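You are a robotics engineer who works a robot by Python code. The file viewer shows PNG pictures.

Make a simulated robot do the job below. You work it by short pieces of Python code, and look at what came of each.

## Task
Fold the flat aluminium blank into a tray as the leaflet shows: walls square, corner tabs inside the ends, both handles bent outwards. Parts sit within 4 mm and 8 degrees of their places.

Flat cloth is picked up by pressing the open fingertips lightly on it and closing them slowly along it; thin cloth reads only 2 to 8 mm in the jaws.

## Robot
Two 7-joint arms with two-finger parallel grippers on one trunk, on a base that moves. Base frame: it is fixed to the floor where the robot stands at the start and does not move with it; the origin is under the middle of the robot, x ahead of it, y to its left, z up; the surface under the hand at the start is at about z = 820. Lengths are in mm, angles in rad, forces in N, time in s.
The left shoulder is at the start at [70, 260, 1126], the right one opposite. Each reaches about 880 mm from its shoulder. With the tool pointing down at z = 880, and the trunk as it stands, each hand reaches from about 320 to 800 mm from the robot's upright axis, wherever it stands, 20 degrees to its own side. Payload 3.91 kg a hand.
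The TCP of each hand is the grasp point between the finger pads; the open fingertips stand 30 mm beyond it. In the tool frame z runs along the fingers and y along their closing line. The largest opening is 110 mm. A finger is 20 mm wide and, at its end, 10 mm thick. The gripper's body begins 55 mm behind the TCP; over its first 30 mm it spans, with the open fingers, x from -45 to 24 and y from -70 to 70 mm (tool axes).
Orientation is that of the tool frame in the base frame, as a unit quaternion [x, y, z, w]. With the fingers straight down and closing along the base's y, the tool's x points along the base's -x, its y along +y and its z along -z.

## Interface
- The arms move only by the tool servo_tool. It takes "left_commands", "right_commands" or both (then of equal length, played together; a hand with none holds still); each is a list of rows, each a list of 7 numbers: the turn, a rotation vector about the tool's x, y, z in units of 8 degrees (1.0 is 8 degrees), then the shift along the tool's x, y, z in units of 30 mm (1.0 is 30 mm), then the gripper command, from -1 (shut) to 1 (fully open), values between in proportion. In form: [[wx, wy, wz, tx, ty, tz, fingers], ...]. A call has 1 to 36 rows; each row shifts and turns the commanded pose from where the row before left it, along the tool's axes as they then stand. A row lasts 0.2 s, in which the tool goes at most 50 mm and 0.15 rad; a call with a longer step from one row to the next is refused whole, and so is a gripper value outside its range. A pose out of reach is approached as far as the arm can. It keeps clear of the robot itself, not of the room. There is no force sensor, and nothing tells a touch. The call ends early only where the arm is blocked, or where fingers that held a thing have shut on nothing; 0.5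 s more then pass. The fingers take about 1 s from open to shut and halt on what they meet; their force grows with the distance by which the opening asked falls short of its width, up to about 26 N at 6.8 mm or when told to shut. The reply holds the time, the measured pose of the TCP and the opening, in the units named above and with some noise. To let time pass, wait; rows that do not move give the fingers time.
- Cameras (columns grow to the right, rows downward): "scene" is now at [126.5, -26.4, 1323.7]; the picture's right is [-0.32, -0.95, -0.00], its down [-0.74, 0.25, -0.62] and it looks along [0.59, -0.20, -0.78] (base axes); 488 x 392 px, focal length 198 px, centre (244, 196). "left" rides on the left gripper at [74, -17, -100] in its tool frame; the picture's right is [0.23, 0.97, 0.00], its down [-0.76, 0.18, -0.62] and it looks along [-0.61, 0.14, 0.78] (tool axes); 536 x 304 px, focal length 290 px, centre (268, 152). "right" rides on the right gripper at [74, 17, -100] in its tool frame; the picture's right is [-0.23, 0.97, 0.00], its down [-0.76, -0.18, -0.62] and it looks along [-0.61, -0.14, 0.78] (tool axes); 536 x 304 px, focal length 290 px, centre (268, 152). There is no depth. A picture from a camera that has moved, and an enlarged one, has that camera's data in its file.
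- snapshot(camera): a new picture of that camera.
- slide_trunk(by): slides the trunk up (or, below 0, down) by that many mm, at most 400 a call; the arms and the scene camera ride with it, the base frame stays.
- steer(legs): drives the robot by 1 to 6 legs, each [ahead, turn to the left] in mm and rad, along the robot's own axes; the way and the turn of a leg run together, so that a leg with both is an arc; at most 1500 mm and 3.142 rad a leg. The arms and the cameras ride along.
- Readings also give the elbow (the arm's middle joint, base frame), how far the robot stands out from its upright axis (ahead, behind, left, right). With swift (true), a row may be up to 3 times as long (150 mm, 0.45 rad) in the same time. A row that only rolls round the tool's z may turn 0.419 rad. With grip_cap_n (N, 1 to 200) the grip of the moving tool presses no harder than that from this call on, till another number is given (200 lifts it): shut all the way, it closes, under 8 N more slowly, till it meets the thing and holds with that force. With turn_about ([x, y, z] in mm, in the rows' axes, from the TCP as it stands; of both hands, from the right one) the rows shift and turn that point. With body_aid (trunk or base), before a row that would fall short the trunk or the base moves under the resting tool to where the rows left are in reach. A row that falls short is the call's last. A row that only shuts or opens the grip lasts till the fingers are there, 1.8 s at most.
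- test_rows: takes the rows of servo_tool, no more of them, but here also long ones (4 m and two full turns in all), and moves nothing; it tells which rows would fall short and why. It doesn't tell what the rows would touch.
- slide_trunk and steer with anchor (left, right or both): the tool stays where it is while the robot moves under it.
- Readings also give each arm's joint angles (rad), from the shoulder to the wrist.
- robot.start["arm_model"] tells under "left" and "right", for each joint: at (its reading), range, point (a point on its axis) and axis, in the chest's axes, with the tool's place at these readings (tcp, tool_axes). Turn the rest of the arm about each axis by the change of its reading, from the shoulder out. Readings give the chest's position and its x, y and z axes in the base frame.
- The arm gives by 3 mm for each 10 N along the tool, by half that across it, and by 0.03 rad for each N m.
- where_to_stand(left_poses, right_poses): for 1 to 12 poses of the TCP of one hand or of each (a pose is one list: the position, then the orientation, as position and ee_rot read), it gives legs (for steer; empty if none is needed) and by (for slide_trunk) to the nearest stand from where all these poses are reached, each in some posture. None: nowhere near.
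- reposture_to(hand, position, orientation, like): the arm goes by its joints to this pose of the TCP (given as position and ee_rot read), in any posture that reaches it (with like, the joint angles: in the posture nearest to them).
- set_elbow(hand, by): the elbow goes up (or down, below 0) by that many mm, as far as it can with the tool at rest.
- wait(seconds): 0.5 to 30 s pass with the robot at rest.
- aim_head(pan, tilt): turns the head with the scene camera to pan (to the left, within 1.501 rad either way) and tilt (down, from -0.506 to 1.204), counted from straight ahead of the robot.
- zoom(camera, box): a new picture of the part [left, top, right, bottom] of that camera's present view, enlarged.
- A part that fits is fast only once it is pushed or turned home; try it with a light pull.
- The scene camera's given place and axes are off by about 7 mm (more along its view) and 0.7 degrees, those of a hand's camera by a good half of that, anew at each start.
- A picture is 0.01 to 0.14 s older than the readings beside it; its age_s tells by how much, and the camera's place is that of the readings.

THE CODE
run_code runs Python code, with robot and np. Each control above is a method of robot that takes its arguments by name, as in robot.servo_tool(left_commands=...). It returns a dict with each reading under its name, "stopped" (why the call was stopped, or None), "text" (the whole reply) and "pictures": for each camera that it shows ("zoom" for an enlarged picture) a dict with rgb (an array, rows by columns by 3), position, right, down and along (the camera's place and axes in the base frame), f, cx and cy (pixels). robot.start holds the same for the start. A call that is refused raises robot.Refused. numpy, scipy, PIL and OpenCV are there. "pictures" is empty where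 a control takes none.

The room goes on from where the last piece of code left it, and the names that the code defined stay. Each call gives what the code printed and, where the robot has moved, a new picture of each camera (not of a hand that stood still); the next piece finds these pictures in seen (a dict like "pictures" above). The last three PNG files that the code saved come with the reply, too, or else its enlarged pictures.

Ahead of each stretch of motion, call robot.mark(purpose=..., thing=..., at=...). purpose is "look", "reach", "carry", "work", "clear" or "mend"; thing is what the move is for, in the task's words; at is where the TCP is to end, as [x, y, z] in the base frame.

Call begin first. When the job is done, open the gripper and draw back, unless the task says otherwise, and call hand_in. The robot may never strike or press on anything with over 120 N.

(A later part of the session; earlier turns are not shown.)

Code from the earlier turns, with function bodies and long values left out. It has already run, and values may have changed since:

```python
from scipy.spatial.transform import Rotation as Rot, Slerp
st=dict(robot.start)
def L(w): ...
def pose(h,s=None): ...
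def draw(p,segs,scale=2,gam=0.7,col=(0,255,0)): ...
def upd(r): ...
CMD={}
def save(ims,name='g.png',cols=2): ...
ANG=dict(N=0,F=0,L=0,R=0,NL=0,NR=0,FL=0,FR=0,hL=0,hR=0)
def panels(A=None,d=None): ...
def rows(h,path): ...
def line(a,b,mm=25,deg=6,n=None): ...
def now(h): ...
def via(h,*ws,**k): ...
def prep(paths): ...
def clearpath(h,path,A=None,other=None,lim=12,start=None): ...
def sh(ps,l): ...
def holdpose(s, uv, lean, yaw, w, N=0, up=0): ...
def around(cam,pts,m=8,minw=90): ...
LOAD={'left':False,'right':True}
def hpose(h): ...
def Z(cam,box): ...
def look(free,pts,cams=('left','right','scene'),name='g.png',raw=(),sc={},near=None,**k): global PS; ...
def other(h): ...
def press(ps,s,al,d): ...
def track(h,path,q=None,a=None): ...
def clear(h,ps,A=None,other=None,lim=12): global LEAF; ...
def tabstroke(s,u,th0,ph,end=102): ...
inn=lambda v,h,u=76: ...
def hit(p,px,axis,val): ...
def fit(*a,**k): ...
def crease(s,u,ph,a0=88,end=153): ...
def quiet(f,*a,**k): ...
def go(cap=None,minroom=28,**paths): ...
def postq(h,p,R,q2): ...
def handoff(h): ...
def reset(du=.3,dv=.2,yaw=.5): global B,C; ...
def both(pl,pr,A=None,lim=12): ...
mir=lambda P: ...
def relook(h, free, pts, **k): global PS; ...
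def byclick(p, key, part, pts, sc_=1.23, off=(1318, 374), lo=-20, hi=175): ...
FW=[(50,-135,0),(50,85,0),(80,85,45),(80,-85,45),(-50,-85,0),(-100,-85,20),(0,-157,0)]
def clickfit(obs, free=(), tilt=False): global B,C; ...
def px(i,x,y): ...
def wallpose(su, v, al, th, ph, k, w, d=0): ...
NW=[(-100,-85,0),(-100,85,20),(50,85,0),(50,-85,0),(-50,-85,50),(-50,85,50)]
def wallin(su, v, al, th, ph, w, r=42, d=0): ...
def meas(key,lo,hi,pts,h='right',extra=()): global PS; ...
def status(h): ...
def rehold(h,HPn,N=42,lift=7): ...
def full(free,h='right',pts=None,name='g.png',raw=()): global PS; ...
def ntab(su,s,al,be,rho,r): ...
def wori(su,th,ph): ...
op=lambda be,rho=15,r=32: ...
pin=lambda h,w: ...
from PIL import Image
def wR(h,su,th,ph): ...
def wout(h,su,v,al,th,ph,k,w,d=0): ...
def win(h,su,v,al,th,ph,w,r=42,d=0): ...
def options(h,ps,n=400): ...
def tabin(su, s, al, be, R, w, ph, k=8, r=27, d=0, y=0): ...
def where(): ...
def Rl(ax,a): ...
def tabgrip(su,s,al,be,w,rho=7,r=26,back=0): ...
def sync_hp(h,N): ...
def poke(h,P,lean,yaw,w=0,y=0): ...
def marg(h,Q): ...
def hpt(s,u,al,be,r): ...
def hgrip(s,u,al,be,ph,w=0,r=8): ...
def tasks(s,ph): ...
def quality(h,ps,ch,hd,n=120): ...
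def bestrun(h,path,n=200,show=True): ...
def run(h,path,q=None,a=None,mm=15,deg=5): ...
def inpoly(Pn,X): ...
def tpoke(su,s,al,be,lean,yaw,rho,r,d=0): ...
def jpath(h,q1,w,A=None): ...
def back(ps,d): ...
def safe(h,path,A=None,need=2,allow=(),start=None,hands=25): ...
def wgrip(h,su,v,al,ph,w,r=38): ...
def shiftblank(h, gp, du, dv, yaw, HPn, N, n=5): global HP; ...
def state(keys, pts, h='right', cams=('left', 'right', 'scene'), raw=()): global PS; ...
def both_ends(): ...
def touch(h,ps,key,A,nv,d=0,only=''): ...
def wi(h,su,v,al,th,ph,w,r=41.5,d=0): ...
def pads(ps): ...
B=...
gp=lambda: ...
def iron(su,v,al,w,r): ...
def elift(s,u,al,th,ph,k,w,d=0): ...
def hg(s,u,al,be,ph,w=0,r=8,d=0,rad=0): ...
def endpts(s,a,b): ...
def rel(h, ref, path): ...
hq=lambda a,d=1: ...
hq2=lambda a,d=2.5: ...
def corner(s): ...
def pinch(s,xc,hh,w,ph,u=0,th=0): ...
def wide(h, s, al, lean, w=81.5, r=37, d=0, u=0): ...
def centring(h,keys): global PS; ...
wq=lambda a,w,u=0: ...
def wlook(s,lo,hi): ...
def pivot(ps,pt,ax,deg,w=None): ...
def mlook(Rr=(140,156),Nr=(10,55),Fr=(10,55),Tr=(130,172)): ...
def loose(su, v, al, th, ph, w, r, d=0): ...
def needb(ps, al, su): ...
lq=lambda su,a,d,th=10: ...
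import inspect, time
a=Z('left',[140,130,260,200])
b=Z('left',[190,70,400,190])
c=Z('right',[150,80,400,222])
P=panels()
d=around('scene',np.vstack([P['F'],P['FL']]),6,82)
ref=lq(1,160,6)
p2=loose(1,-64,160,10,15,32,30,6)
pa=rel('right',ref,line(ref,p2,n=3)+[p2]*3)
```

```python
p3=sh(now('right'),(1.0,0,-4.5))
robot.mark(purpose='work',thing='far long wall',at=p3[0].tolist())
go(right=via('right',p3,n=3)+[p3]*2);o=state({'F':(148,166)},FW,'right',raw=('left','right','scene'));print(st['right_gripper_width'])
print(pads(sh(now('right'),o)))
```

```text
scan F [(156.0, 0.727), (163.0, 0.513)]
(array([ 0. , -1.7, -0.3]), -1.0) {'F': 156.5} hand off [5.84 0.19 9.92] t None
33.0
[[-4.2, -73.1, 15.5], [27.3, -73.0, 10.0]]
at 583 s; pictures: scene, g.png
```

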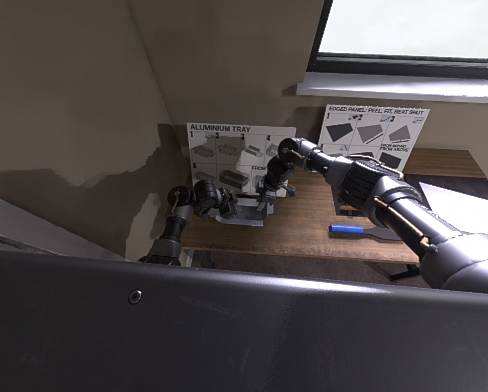

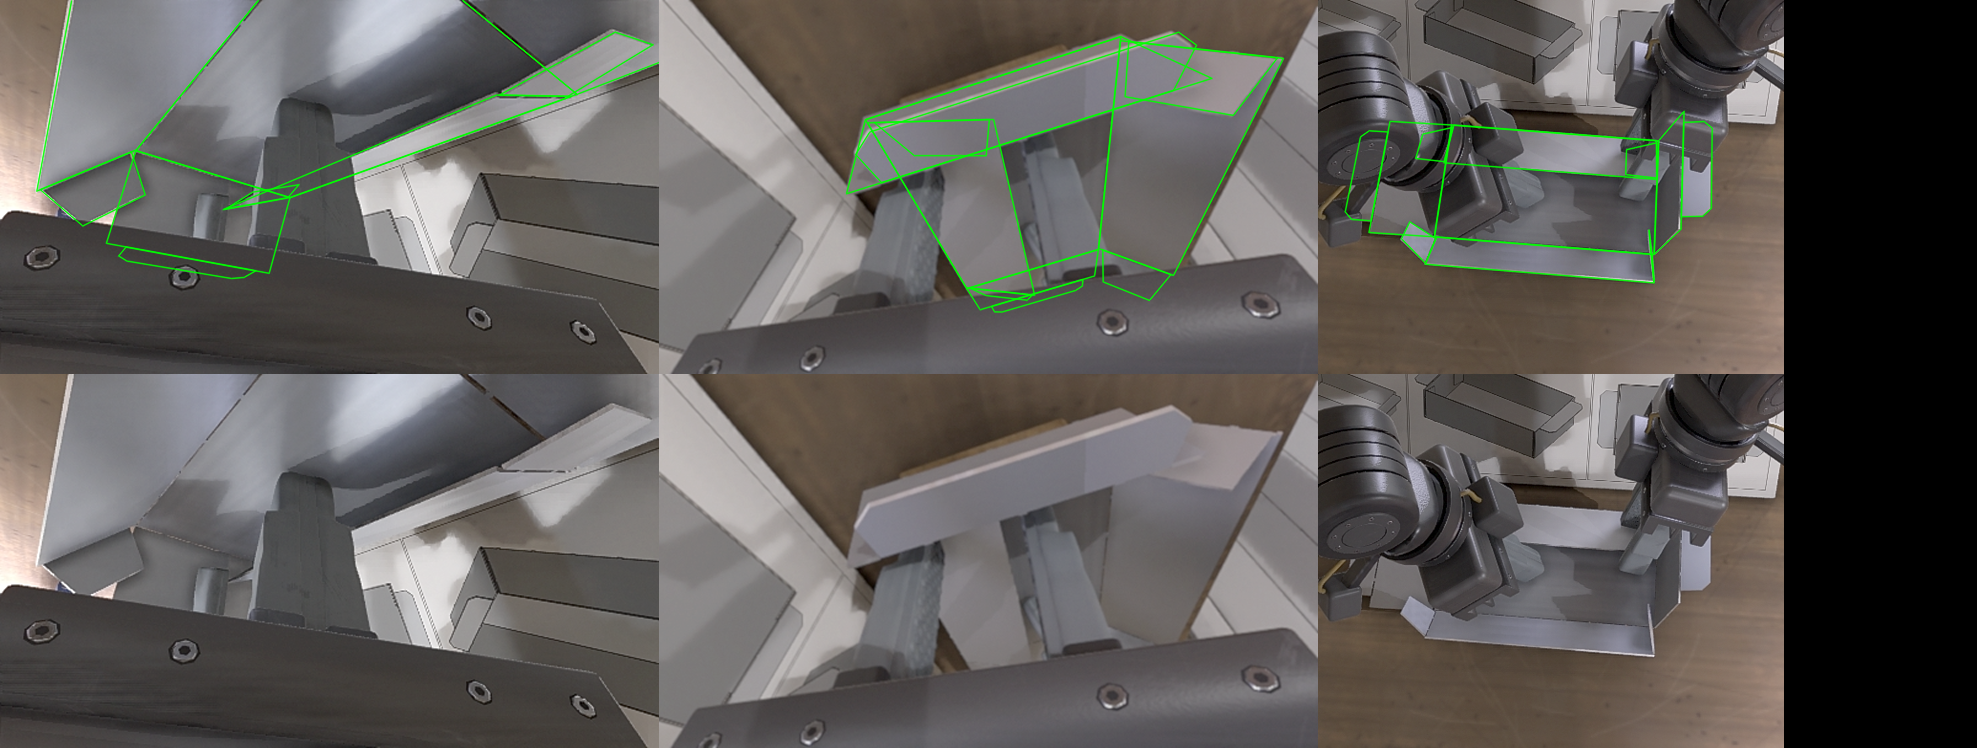

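```python
def tabopen(al,rest=100):
    a=np.radians(al)
    if al<=100: return rest
    s_=(9.6*np.sin(a)-1.5)/(24.1*abs(np.cos(a)))
    return rest if s_>=1 else max(rest,180-np.degrees(np.arcsin(s_)))
ref=sh(loose(1,-64,160,10,15,32,30,6),(1,0,-4.5))
print('cmd - nominal',((CMD['right'][0]-ref[0])@B).round(1))
seq=[(156,10,33,26,0,-64),(148,10,34,28,0,-64),(138,9,35,30,0,-64),(128,7,36,32,0,-63),(118,3,37,34,0,-62),(108,-1,37,36,0,-61),(98,-4,37,38,0,-60),(88,-6,36,39,0,-59),(78,-6,34,40,0,-58)]
nom=[loose(1,v,a,th,15,w,r,d) for a,th,w,r,d,v in seq]
for s_,ps in zip(seq,nom):
    al=max(s_[0],86);print(s_[0],pads(ps),clear('right',ps,{'F':al,'FR':tabopen(al)},other('right'),8),{k:v for k,v in clear('right',ps,{'F':al,'FR':140},None,8).items() if 'FR' in k} if al<125 else '')
```

```text
cmd - nominal [ 0.7 -0.1 -0. ]
156 [[-6.2, -73.2, 16.2], [26.3, -73.2, 10.5]] {'tip-1:F': -0.1, 'tip-1:FR': 0.8} 
148 [[-7.1, -73.2, 20.6], [26.4, -73.2, 14.7]] {'tip-1:F': -0.1, 'tip-1:FR': 1.4} 
138 [[-6.6, -73.2, 25.4], [27.9, -73.2, 19.9]] {'tip-1:F': -0.1, 'tip-1:FR': 2.3} 
128 [[-5.1, -72.2, 29.3], [30.6, -72.2, 24.9]] {'tip-1:F': -0.1, 'tip-1:FR': 3.9} 
118 [[-2.5, -71.2, 31.6], [34.4, -71.2, 29.6]] {'tip-1:F': -0.1, 'tip-1:FR': 6.5} {'tip-1:FR': 6.7}
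108 [[2.3, -70.2, 33.1], [39.3, -70.2, 33.7]] {'tip-1:F': -0.0} {'tip-1:FR': 7.4}
98 [[8.3, -69.2, 34.4], [45.2, -69.2, 37.0]] {'tip-1:F': -0.0} {'tip-1:FR': 7.0}
88 [[17.5, -68.2, 34.5], [53.3, -68.2, 38.3]] {'tip-1:F': -0.0} {'tip-1:FR': 7.6}
78 [[28.0, -67.2, 34.5], [61.8, -67.2, 38.1]] {'tip+1:FR': 7.7, 'tip-1:F': 6.7} {}
at 583 s; pictures: none, as the robot has not moved
```

```python
pa=rel('right',ref,line(ref,nom[0],n=2)+nom[1:]+[nom[-1]]*2)
robot.mark(purpose='work',thing='far long wall',at=pa[-1][0].tolist())
go(right=pa);LOAD['right']=False
ANG.update(FR=100,FL=37)
o=state({'F':(74,98),'FR':(85,125),'FL':(20,55)},FW,'right',raw=('left','right','scene'));print(st['right_gripper_width'])
```

```text
scan F [(89.0, 0.66), (75.0, 0.373), (79.0, 0.309)]
scan FR [(107.0, 0.143), (86.0, 0.091)]
scan FL [(40.0, 0.429), (37.0, 0.426), (43.0, 0.35)]
(array([-0.7, -1.2, -0.3]), -1.3) {'F': 89.5, 'FR': 103.0, 'FL': 41.7} hand off [ 0.22 -0.41 -0.46] t None
32.8
at 586 s; pictures: scene, right, g.png
```

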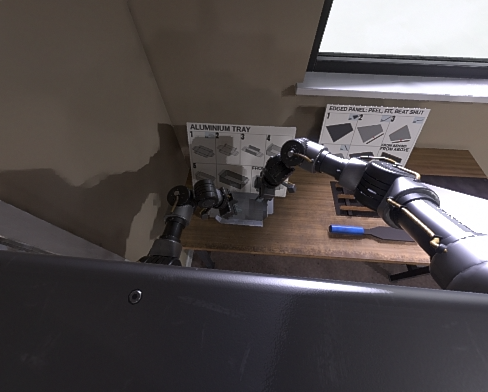

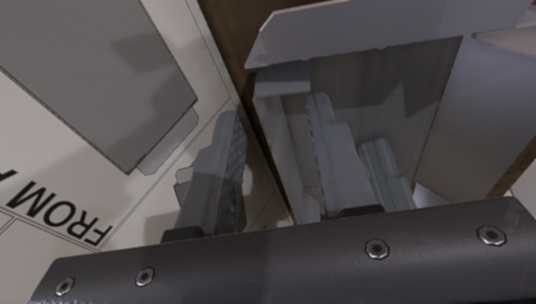

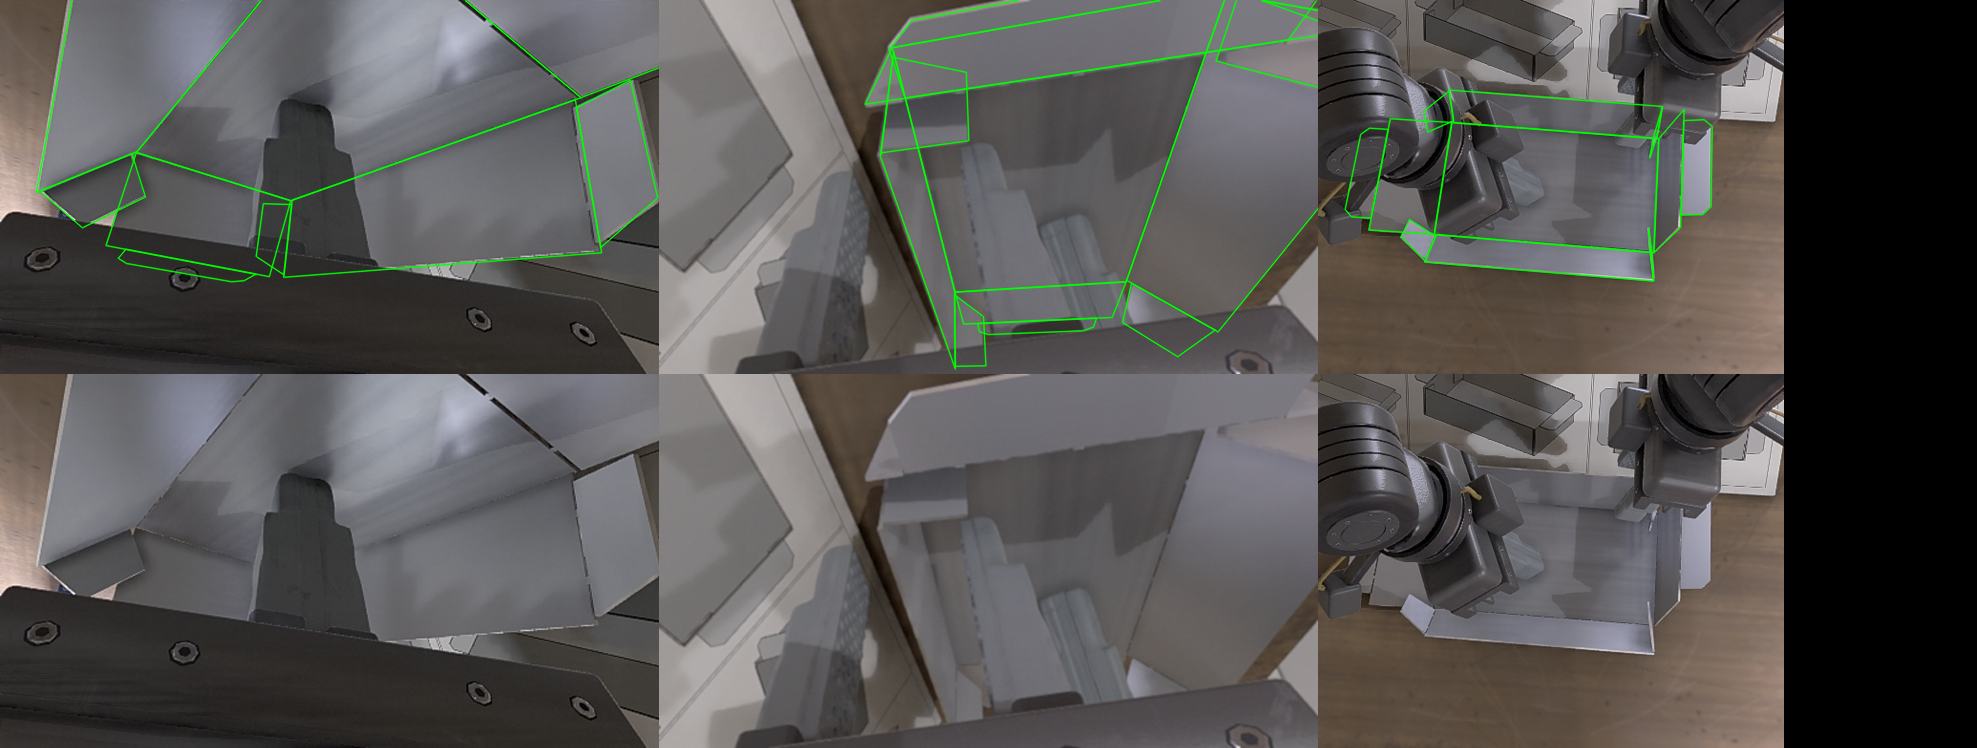

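```python
seq=[(90,26),(83,21),(76,17),(69,16),(63,16)]
nom=[wi('right',1,-64,a,-6,15,w,d=1.2 if a<90 else -.5) for a,w in seq]
for (a,w),ps in zip(seq,nom): print(a,pads(ps),clear('right',ps,{'F':a},other('right'),12))
print(run('right',nom))
for uv,lean,yaw in (((24,21),35,73),((20,21),33,70),((18,21),30,68),((22,21),30,75),((20,21),30,80)):
    HPn=dict(s=1,uv=uv,lean=lean,yaw=yaw,w=0)
    print(uv,lean,yaw,clear('left',holdpose(**HPn),{'F':68,'N':158,'NL':10,'NR':172},loose(-1,-64,157,10,15,30,30),14),run('left',rehold('left',HPn)))
```

```text
90 [[48.5, -64.0, 40.7], [74.3, -64.0, 43.5]] {'tip+1:F': 0.5}
83 [[55.2, -64.0, 40.4], [76.1, -64.0, 42.6]] {'tip+1:F': -0.7}
76 [[60.2, -64.0, 39.4], [77.1, -64.0, 41.2]] {'tip+1:F': -0.7, 'tip+1:FR': 11.8}
69 [[65.0, -64.0, 37.9], [80.9, -64.0, 39.5]] {'tip+1:F': -0.7, 'tip+1:FR': 11.2, 'tip-1:F': 11.9}
63 [[68.9, -64.0, 36.1], [84.8, -64.0, 37.7]] {'tip+1:F': -0.7, 'tip+1:FR': 10.5, 'tip-1:F': 11.2}
(0.37, 200, array([ 1.04,  0.13, -1.41,  1.04, -1.07, -0.37,  0.69]))
(24, 21) 35 73 {'tip+1:base': -0.5, 'tip-1:base': -0.5, 'tip-1:N': 13.3, 'fin-1:N': 9.1} (0.19, 87.0, array([ 0.34, -0.06,  0.02,  1.17, -1.16, -1.  , -0.14]))
(20, 21) 33 70 {'tip+1:base': -0.4, 'tip-1:base': -0.4, 'tip-1:N': 9.2, 'fin-1:N': 6.0} (0.19, 87.0, array([ 0.31, -0.06, -0.  ,  1.23, -1.12, -1.04, -0.1 ]))
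(18, 21) 30 68 {'tip+1:base': -0.4, 'tip-1:base': -0.4, 'tip-1:N': 7.5, 'fin-1:N': 5.7} (0.19, 87.0, array([ 0.3 , -0.07, -0.04,  1.26, -1.08, -1.09, -0.06]))
(22, 21) 30 75 {'tip+1:base': -0.4, 'tip-1:base': -0.4, 'tip-1:N': 12.4, 'fin-1:N': 8.9} (0.17, 87.0, array([ 0.36, -0.06, -0.03,  1.16, -1.17, -1.08, -0.11]))
(20, 21) 30 80 {'tip+1:base': -0.4, 'tip-1:base': -0.4, 'tip-1:N': 11.2, 'fin-1:N': 8.1} (0.11, 87.0, array([ 0.4 , -0.06, -0.02,  1.11, -1.23, -1.07, -0.15]))
at 586 s; pictures: none, as the robot has not moved
```

```python
import linecache
ks=[k for k in linecache.cache if not k.startswith('/') ]
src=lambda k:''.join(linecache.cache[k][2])
import re
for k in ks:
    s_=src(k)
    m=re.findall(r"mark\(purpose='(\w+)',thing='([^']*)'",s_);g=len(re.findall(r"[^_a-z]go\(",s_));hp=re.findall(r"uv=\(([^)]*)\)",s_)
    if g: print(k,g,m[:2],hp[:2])
```

```text
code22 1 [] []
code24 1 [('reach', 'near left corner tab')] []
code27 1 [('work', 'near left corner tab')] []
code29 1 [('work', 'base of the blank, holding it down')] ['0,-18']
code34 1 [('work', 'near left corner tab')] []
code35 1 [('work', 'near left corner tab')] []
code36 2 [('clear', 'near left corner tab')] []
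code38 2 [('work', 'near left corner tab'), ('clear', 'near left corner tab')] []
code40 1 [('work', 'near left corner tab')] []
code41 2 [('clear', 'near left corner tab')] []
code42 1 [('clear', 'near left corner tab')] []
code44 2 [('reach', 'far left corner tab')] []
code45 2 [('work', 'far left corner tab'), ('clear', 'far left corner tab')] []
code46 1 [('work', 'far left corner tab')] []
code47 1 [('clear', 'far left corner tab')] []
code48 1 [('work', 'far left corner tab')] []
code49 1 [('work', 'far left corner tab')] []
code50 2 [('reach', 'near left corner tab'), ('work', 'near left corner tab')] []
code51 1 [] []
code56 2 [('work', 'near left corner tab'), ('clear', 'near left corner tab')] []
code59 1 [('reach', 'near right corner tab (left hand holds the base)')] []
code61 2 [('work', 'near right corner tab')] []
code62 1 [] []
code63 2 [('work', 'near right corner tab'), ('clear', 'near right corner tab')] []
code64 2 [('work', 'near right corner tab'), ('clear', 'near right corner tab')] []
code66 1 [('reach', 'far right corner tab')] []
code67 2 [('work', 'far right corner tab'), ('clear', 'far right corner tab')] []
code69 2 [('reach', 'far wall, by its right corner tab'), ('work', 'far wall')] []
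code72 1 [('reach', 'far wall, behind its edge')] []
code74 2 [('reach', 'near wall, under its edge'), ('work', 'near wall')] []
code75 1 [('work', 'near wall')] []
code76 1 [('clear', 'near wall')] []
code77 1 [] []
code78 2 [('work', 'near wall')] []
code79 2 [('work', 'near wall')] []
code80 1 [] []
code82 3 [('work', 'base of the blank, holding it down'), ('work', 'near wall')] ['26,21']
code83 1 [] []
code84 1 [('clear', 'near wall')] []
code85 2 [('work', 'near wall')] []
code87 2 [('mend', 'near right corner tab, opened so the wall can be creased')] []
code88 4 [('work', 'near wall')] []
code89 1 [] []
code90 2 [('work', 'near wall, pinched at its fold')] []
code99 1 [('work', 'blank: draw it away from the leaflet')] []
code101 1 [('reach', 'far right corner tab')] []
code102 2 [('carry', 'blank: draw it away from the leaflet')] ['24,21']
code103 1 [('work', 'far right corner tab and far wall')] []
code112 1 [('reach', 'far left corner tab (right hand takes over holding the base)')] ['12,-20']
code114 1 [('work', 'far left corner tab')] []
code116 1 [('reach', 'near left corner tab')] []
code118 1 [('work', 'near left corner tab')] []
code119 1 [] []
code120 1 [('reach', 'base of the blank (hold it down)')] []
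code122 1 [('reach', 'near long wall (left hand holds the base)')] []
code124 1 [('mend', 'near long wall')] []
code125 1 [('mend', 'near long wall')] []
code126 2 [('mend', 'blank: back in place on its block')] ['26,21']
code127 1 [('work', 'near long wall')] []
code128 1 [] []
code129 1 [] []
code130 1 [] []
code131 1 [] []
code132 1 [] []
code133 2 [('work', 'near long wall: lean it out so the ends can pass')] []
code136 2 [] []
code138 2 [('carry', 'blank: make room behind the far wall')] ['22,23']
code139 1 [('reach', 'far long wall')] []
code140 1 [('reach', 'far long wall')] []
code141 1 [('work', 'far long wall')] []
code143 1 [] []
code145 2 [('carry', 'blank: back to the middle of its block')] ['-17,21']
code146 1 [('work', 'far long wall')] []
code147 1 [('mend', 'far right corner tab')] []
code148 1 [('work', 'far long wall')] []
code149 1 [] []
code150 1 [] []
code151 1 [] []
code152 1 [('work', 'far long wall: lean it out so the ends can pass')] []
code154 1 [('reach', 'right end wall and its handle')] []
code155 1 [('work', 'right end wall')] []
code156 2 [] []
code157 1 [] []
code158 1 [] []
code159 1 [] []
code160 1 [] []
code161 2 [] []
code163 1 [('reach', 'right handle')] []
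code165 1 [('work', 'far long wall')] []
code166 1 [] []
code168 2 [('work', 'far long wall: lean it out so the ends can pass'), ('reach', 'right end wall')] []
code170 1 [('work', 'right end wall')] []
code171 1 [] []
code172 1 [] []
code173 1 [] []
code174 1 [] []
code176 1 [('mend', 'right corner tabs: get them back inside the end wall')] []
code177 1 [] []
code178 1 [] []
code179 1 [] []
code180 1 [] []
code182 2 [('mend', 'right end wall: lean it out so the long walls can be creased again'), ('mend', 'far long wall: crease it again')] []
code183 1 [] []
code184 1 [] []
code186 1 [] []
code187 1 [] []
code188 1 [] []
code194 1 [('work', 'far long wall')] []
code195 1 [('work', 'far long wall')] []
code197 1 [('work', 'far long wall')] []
at 586 s; pictures: none, as the robot has not moved
```

```python
a0=42.5
sqN=((-101,a0,12,16,39,-3.5,101),(-93,a0,12,16,39,-3,101),(-86,a0,12,16,39,-2,115),(-80,43,12,16,39,-.5,135),(-74,48,11,16,38,.5,148),(-68,55,9,16,36,1,150),(-65,63,6,16,35,1,150),(-64,72,3,16,34,1,150),(-64,81,1,16,32.5,1,150),(-64,90,0,16,31.5,1.5,150),(-64,99,-3,16,31,2,150),(-64,108,-6,16,30.5,2.5,150),(-64,117,-8,16,30,3,152),(-64,124,-8,16,30,3.5,154),(-64,127,-3,17,30,3.5,157),(-64,130,3,20,30,3.5,158),(-64,133,8,23,30,3.5,160),(-64,138,10,25,30,4,164),(-64,147,10,26,30,4,169),(-64,156,10,28,30,4,174))
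HPn=dict(s=1,uv=(20,21),lean=30,yaw=75,w=0)
for v,a,th,w,r,d,b in sqN:
    ps=loose(-1,v,a,th,15,w,r,min(d,0));print(v,a,needb(ps,a,-1),round(tabopen(a)),{k:x for k,x in clear('right',ps,{'N':a,'NR':b,'F':68},holdpose(**HPn),lim=8).items() if not k.endswith('NR')})
nomF=[wi('right',1,-64,a,-6,15,w,d=1.2 if a<90 else -.5) for a,w in ((90,26),(83,21),(76,17),(69,16),(63,16))]
r0=wi('right',1,-64,76,-6,15,20);a1=sh(r0,(-2,-3,24));s0=loose(-1,-101,a0,12,15,16,39,-3.5);sh0=back(s0,34);m=sh(line(a1,sh0,n=2)[0],(0,0,10))
pR=[r0]+line(r0,a1,n=2)+line(a1,m)+line(m,sh0)+line(sh0,back(s0,16),n=2)
print(clearpath('right',pR,{'F':69},holdpose(**HPn),start=r0),len(pR))
print(run('right',nomF+pR+[loose(-1,v,a,th,15,w,r,d) for v,a,th,w,r,d,b in sqN]))
print(clear('left',holdpose(**HPn),{'N':157,'NL':10,'F':68}))
```

```text
-101 42.5 None 100 {}
-93 42.5 None 100 {'tip+1:N': 3.4, 'tip-1:N': 5.4}
-86 42.5 134 100 {'tip+1:N': 1.5, 'tip-1:N': 5.3}
-80 43 146 100 {'tip+1:N': 0.3, 'tip-1:N': 6.0}
-74 48 154 100 {'tip+1:N': -0.1, 'tip-1:N': 6.3}
-68 55 156 100 {'tip+1:N': -0.1, 'tip-1:N': 6.9}
-65 63 156 100 {'tip+1:N': -0.0}
-64 72 152 100 {'tip+1:N': -0.0}
-64 81 148 100 {'tip+1:N': -0.0}
-64 90 142 100 {'tip+1:N': -0.0}
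-64 99 144 100 {'tip+1:N': -0.0}
-64 108 148 100 {'tip+1:N': -0.0}
-64 117 150 140 {'tip+1:N': -0.0}
-64 124 152 151 {'tip+1:N': -0.1, 'tip-1:N': 6.0}
-64 127 152 155 {'tip+1:N': -0.1, 'tip-1:N': 4.7}
-64 130 128 158 {'tip+1:N': -0.1, 'tip-1:N': 5.3}
-64 133 None 160 {'tip+1:N': -0.1, 'tip-1:N': 6.5}
-64 138 None 164 {'tip+1:N': -0.1, 'tip-1:N': 7.2}
-64 147 None 169 {'tip+1:N': -0.1, 'tip-1:N': 6.9}
-64 156 None 174 {'tip+1:N': -0.1}
{'tip+1:F': 5.0, 'tip+1:FR': 10.3, 'tip-1:F': 10.2, 'tip-1:hR': 10.4} 13
(0.2, 200, array([ 0.88,  0.27, -1.44,  1.45, -1.  , -0.63,  0.82]))
{'tip+1:base': -0.4, 'tip-1:base': -0.4, 'tip-1:N': 10.6, 'fin-1:N': 7.1}
at 586 s; pictures: none, as the robot has not moved
```

```python
robot.mark(purpose='work',thing='far long wall: lean it out so the left end can pass',at=nomF[-1][0].tolist())
go(right=nomF);upd(robot.wait(seconds=1.2));ANG['F']=68.5
sync_hp('left',42)
pL=[now('left')]+rehold('left',HPn,46);print(len(pL),len(pR),both(pL,pR))
safe('right',pR,start=r0,need=3)
robot.mark(purpose='mend',thing='near long wall: crease it again',at=s0[0].tolist())
go(left=pL,right=pR);HP=HPn
o=state({'F':(62,80),'N':(36,50),'NR':(92,110),'R':(68,80)},np.vstack([panels()[k] for k in ('N','NR','R')]),raw=('left','right','scene'));print(st['right_gripper_width'])
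```

```text
holder at [-16.4  22.6]
12 13 {'l tip+1:base': -0.7, 'l tip-1:base': -0.7, 'r tip+1:F': 5.4, 'r tip+1:FR': 10.2, 'r tip-1:F': 9.8, 'r tip-1:hR': 11.7, 'l fin+1:base': 11.8, 'l fin-1:base': 11.8, 'l body:F': 9.5, 'l body:FL': 9.5}
right {'tip+1:F': 5.4, 'tip-1:F': 9.8}
scan F [(69.0, 0.503), (71.0, 0.445), (73.0, 0.422)]
scan N [(43.0, 0.698)]
scan NR [(101.0, 0.691), (104.0, 0.623)]
scan R [(73.0, 0.338)]
(array([-0.6, -1.5, -0.3]), -1.1) {'F': 66.2, 'N': 43.6, 'NR': 101.2, 'R': 73.0} hand off [-0.07 -0.08 -0.19] t None
17.0
at 592 s; pictures: scene, right, left, g.png
```

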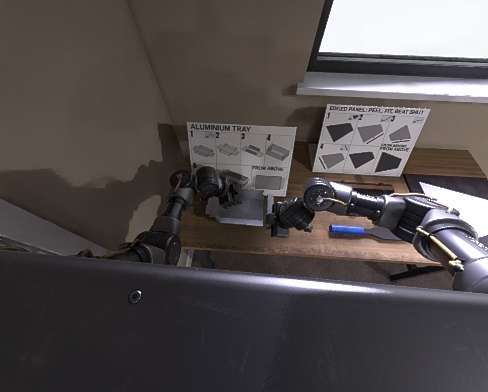

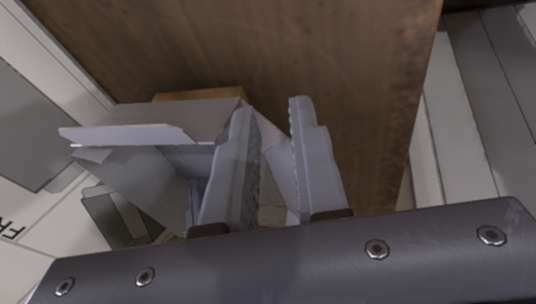

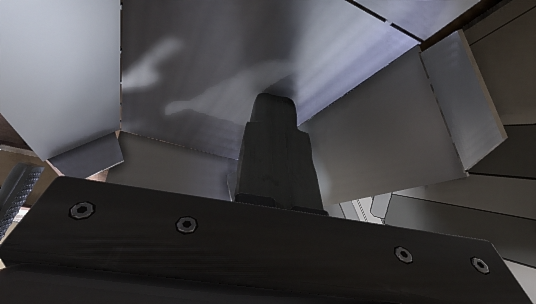

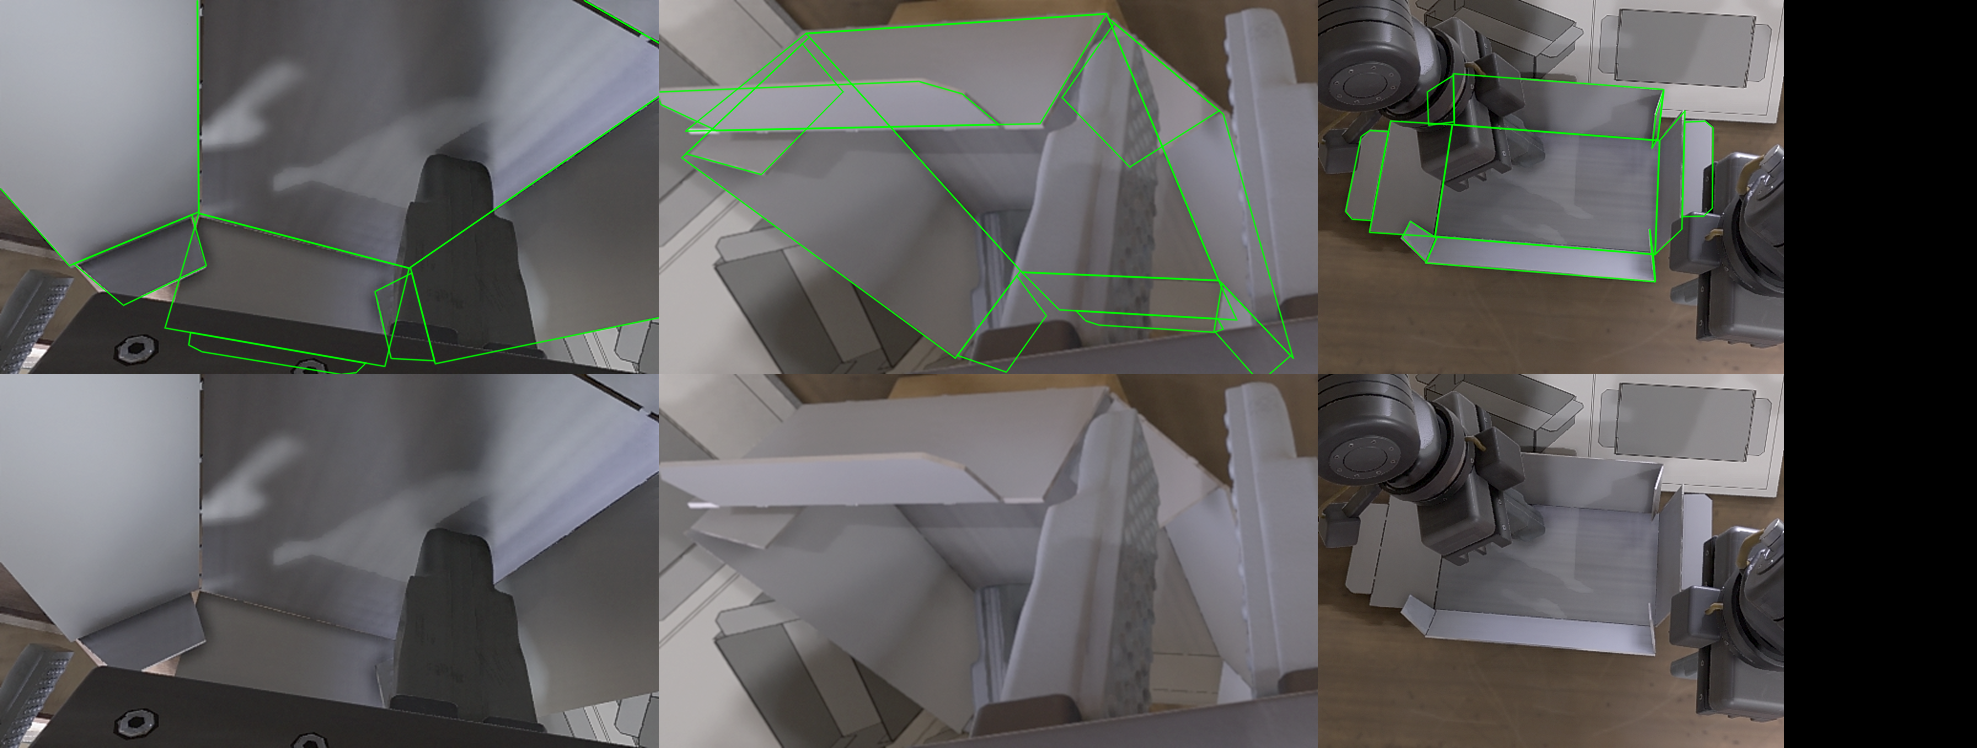

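```python
a0=43.3
sqS=((-93,a0,12,16,39,-3),(-86,a0,12,16,39,-2),(-80,43.5,12,16,39,-.5),(-74,48,11,16,38,.5),(-68,55,9,16,36,1),(-65,63,6,16,35,1),(-64,72,3,16,34,1),(-64,81,1,16,32.5,1.5),(-64,90,0,16,31.5,2))
s0=loose(-1,-101,a0,12,15,16,39,-3.5);pR=via('right',s0,n=2);safe('right',pR,need=3)
sync_hp('left',46)
robot.mark(purpose='mend',thing='near long wall: crease it again',at=loose(-1,-64,156,10,15,28,30)[0].tolist())
go(right=pR+[loose(-1,v,a,th,15,w,r,d) for v,a,th,w,r,d in sqS],left=via('left',holdpose(**HP,N=60),n=3));LOAD['right']=True
o=state({'N':(78,98),'NR':(125,165)},NW,raw=('left','right','scene'));print(st['right_gripper_width'])
ol=handoff('left');tp=(CMD['left'][0]+B@ol,CMD['left'][1],0);print(L(tp[0]+tp[1]@[9.5,0,29.8]))
```

```text
right {'tip-1:N': 9.7, 'tip-1:NR': 9.0}
holder at [20.  21.1]
scan N [(93.0, 0.567), (95.0, 0.536), (79.0, 0.259)]
scan NR [(142.0, 0.507), (131.0, 0.287), (126.0, 0.261)]
(array([-1. , -1.5, -0.3]), -1.4) {'N': 93.4, 'NR': 139.4} hand off [ 0.17  1.71 -0.33] t None
15.6
left true tip - commanded [[ 2.02  5.35 16.06]]
[23.31 22.86  0.31]
at 595 s; pictures: scene, right, g.png
```

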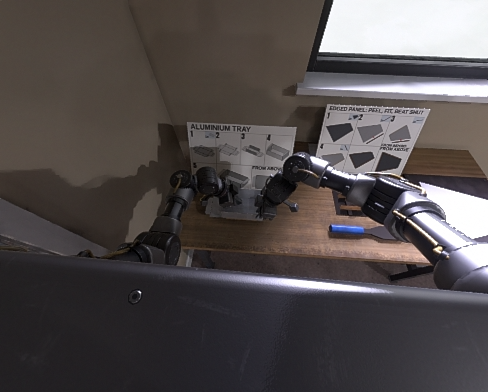

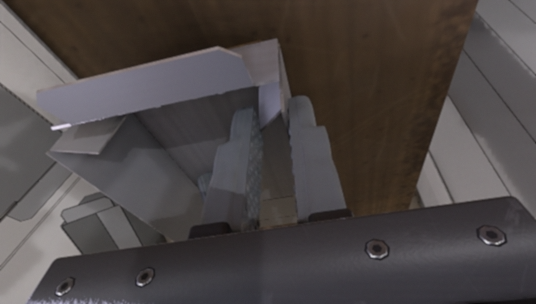

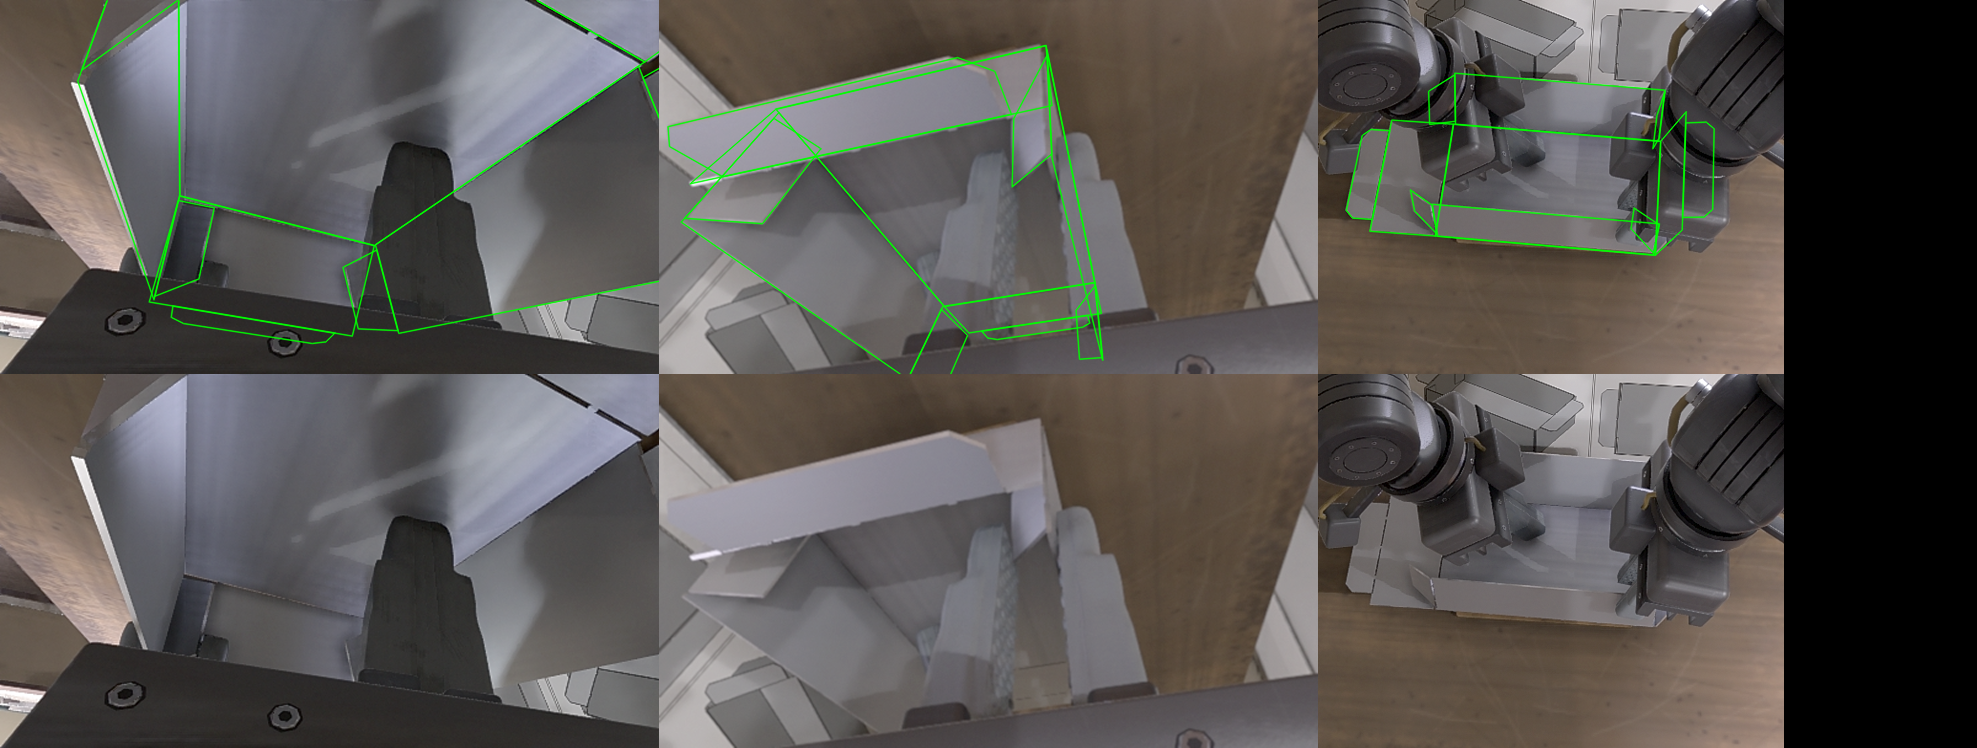

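```python
ref=loose(-1,-64,90,0,15,16,31.5,2)
sqS=((-65,99,-3,13,31,2),(-65,108,-6,13,30.5,2),(-65,116,-7,13,30,2.3),(-65,122,-6,13,30,2.6))
for v,a,th,w,r,d in sqS: ps=loose(-1,v,a+2,th,15,w,r,0);print(a,needb(ps,a+2,-1),tabopen(a+2),pads(ps),panels({'N':a+2,'NR':157})['NR'][2].round(1))
pR=rel('right',ref,[loose(-1,v,a,th,15,w,r,d) for v,a,th,w,r,d in sqS]);c_=clear('right',pR[-1],None,other('right'));print({k:v for k,v in c_.items() if 'other' in k or k.endswith(':R')})
go(right=pR)
o=state({'N':(115,135),'NR':(140,170),'NL':(20,42)},NW,raw=('left','right','scene'));print(st['right_gripper_width'])
```

```text
99 154 100 [[-44.6, -74.2, 29.8], [-31.6, -74.2, 29.1]] [-32.5 -60.2  38.3]
108 156 114.15366634935835 [[-40.0, -74.2, 28.2], [-27.1, -74.2, 26.8]] [-26.7 -60.2  35.1]
116 160 141.93223487311636 [[-36.3, -74.2, 26.1], [-23.4, -74.2, 24.5]] [-21.9 -60.2  31.5]
122 162 151.3629666410468 [[-33.6, -74.2, 24.5], [-20.7, -74.2, 23.2]] [-18.7 -60.2  28.4]
{}
STOPPED stopped in row 4 (right hand): the held thing left the tool; the commanded pose is now the measured one
{'stopped in row 4 (right hand)': 'the held thing left the tool; the commanded pose is now the measured one'}
Traceback (most recent call last):
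  File "code206", line 5, in <module>
    go(right=pR)
    ~~^^^^^^^^^^
  File "code51", line 11, in go
    return _go(cap,**paths)
  File "code44", line 12, in go
    if r['stopped']: raise RuntimeError(r['text'])
                     ^^^^^^^^^^^^^^^^^^^^^^^^^^^^^
RuntimeError: t: 596.7
left_position: [500.8, -137.8, 882.3]
left_ee_rot: [0.726, 0.635, -0.198, 0.179]
left_gripper_width: 0.3
left_joint angles: [0.367, -0.058, -0.003, 1.204, -1.246, -1.082, -0.051]
left_elbow: [307.2, 129.8, 1071.2]
right_position: [423.4, -213.9, 905.5]
right_ee_rot: [-0.546, 0.825, 0.125, 0.076]
right_gripper_width: 13.8
right_joint angles: [0.948, 0.192, -1.361, 1.234, -1.262, -0.333, 0.873]
right_elbow: [236.2, -423.2, 1198.8]
right joints allow a turn about the tool's z of: [2.269, -4.538]
trunk travel left (down, up): [-925.0, 15.0]
robot x, y, heading: [1.8, 1.1, -0.393]
stands out: [587.0, 284.0, 323.0, 379.0]
chest position: [0.2, -0.3, 1414.0]
chest axes: [[0.9251, -0.3797, -0.0003], [0.3797, 0.9251, 0.0001], [0.0003, -0.0002, 1.0]]
head pan, tilt: [0.079, 1.051]
stopped in row 4 (right hand): the held thing left the tool; the commanded pose is now the measured one
at 597 s; pictures: scene, right, left
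```

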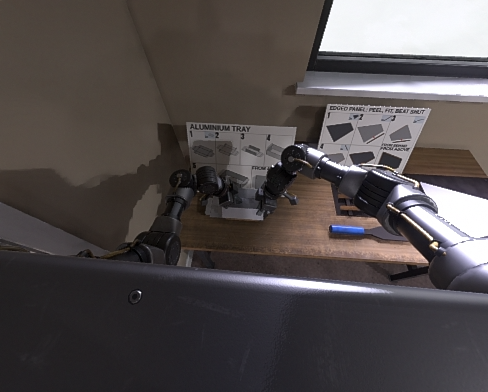

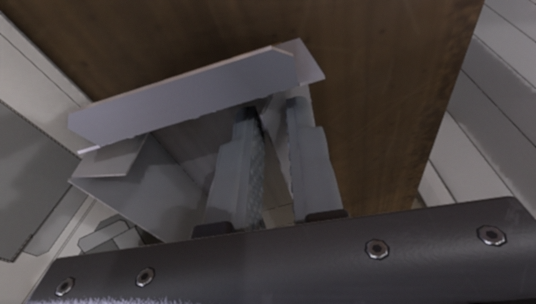

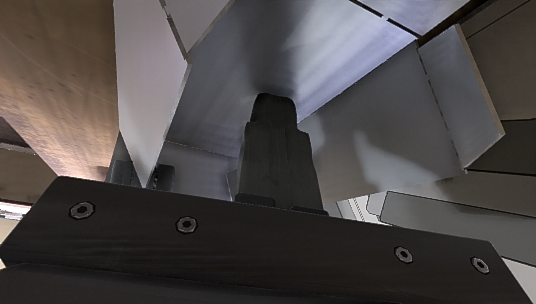

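```python
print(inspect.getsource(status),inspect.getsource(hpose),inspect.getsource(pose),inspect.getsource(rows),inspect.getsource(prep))
for h in CMD: print(h,((pose(h)[0]-CMD[h][0])@B).round(1),np.degrees(Rot.from_matrix(CMD[h][1].T@pose(h)[1]).as_rotvec()).round(1))
o=state({'N':(108,135),'NR':(140,170),'NL':(20,42)},NW,raw=('left','right','scene'));print(st['right_gripper_width'])
ol=handoff('left');tp=(CMD['left'][0]+B@ol,CMD['left'][1],0);print(L(tp[0]+tp[1]@[9.5,0,29.8]))
```

```text
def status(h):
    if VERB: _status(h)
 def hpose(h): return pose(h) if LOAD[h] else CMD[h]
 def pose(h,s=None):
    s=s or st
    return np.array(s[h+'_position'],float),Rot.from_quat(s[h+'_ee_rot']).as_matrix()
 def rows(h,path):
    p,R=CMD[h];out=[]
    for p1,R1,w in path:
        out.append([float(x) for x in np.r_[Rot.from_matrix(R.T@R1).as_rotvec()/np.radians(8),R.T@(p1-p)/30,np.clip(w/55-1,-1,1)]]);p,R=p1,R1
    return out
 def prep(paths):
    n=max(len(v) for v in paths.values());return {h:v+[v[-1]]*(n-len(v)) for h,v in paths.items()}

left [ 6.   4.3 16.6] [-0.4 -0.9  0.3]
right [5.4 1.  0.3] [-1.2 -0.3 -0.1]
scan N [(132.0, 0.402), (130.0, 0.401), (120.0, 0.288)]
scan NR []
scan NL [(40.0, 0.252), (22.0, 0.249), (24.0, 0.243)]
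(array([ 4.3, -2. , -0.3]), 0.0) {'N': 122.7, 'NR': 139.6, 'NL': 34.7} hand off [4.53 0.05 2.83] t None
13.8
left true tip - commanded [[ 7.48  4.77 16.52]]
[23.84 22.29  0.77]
at 597 s; pictures: g.png
```

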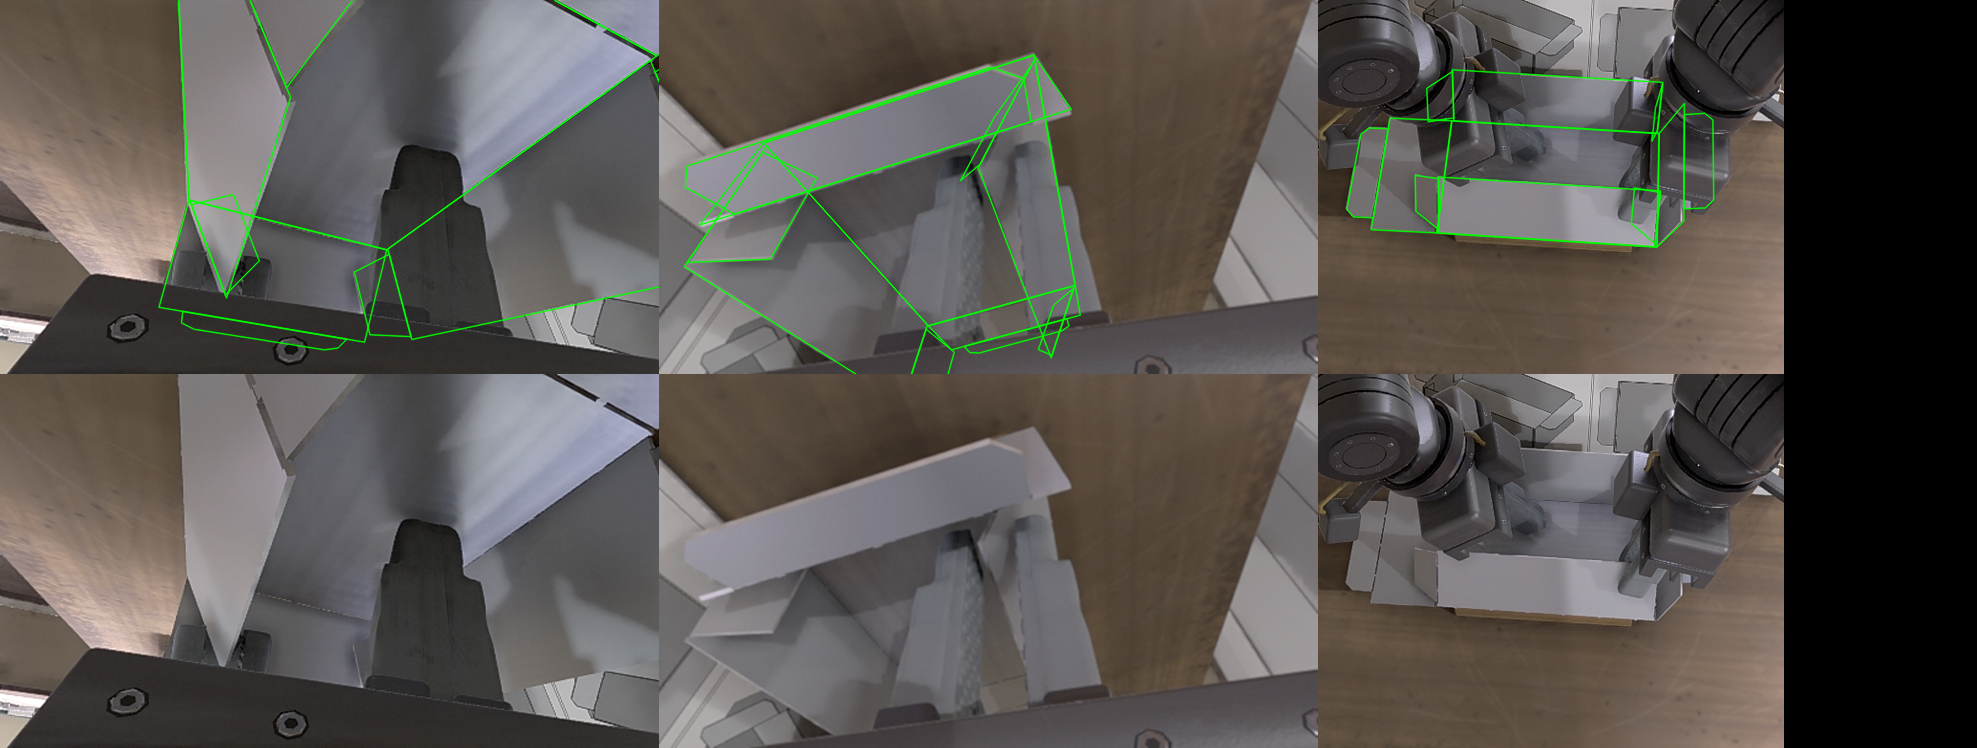

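```python
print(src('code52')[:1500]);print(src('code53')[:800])
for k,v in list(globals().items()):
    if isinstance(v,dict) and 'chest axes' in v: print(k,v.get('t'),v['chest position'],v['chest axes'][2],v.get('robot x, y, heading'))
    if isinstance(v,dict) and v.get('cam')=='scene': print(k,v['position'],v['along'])
for i in range(4):
    r=robot.snapshot(camera='scene');print({k:v for k,v in r.items() if k not in('pictures',)}, r['pictures']['scene']['position'],r['pictures']['scene']['along'])
print(robot.test_rows(left_commands=[[0,0,0,0,0,30,-1]])['text'])
```

```text
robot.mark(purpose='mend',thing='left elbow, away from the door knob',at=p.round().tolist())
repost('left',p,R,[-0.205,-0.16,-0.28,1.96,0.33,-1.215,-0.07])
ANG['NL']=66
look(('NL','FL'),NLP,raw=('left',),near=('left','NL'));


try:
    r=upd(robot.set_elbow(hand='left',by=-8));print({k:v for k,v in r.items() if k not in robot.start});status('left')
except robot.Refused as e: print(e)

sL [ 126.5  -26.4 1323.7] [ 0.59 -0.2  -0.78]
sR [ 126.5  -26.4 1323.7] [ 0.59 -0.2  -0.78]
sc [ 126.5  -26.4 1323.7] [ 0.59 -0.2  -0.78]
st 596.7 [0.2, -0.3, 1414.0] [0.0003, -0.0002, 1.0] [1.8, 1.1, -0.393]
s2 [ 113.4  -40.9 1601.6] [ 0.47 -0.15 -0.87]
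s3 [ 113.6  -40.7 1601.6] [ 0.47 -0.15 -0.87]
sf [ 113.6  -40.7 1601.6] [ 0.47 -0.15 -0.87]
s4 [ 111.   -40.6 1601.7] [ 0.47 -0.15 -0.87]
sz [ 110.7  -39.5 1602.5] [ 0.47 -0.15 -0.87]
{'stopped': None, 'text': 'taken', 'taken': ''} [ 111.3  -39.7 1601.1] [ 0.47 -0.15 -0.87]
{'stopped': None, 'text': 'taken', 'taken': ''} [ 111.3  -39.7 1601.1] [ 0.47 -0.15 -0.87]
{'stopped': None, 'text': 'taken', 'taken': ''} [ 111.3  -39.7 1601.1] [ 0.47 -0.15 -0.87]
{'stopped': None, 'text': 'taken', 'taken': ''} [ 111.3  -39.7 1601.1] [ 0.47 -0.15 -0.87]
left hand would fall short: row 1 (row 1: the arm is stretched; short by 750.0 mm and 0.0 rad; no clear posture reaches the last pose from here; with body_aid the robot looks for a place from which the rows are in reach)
at 597 s; pictures: scene
```

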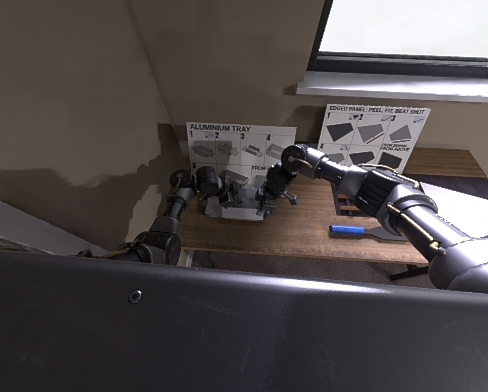

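```python
oldL=CMD['left'];m0={h:pose(h) for h in CMD}
for h in CMD: CMD[h]=pose(h)
pL=[sh(now('left'),(2,-3.5,-.5))]
robot.mark(purpose='mend',thing='base of the blank: hold it down again',at=pL[-1][0].tolist())
r=go(left=pL)
for h in CMD: print(h,((pose(h)[0]-m0[h][0])@B).round(1))
print(st['chest position'],st['chest axes'][2],st['robot x, y, heading'],st['right_gripper_width'])
```

```text
left [ 0.7 -2.2  0.2]
right [-1.9 -0.3  0.7]
[-1.1, 0.7, 1413.8] [-0.0011, 0.0006, 1.0] [1.6, 1.1, -0.393] 13.7
at 598 s; pictures: scene
```

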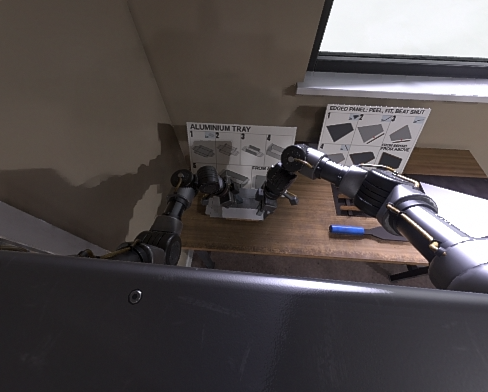

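```python
ANG['NR']=158
o=state({'N':(110,130),'NL':(25,45)},NW,raw=('left','right','scene'));print(st['right_gripper_width'])
ol=handoff('left');tp=(CMD['left'][0]+B@ol,CMD['left'][1],0);print(L(tp[0]+tp[1]@[9.5,0,29.8]))
print(pads(sh(now('right'),o)))
im0=np.array(Image.open('g.png'))
ims=[draw(Z('right',[215,80,335,148]),[],1.23,gam=.55),draw(Z('left',[85,140,205,208]),[],1.23,gam=.55),draw(around('scene',[(-25,-65,25)],0,70),[],.955,gam=.55)]
save([im0[:375],np.hstack([i[:370] for i in ims])],'g.png',1)
```

```text
scan N [(121.0, 0.601), (129.0, 0.207)]
scan NL [(38.0, 0.388), (28.0, 0.247)]
(array([ 3.7, -2.3, -0.3]), 0.0) {'N': 122.1, 'NL': 35.5} hand off [-1.16 -1.08  2.11] t None
13.7
left true tip - commanded [[-0.92  1.95  0.22]]
[24.64 19.98  0.68]
[[-34.3, -72.8, 26.3], [-21.4, -73.0, 24.7]]
at 598 s; pictures: g.png
```

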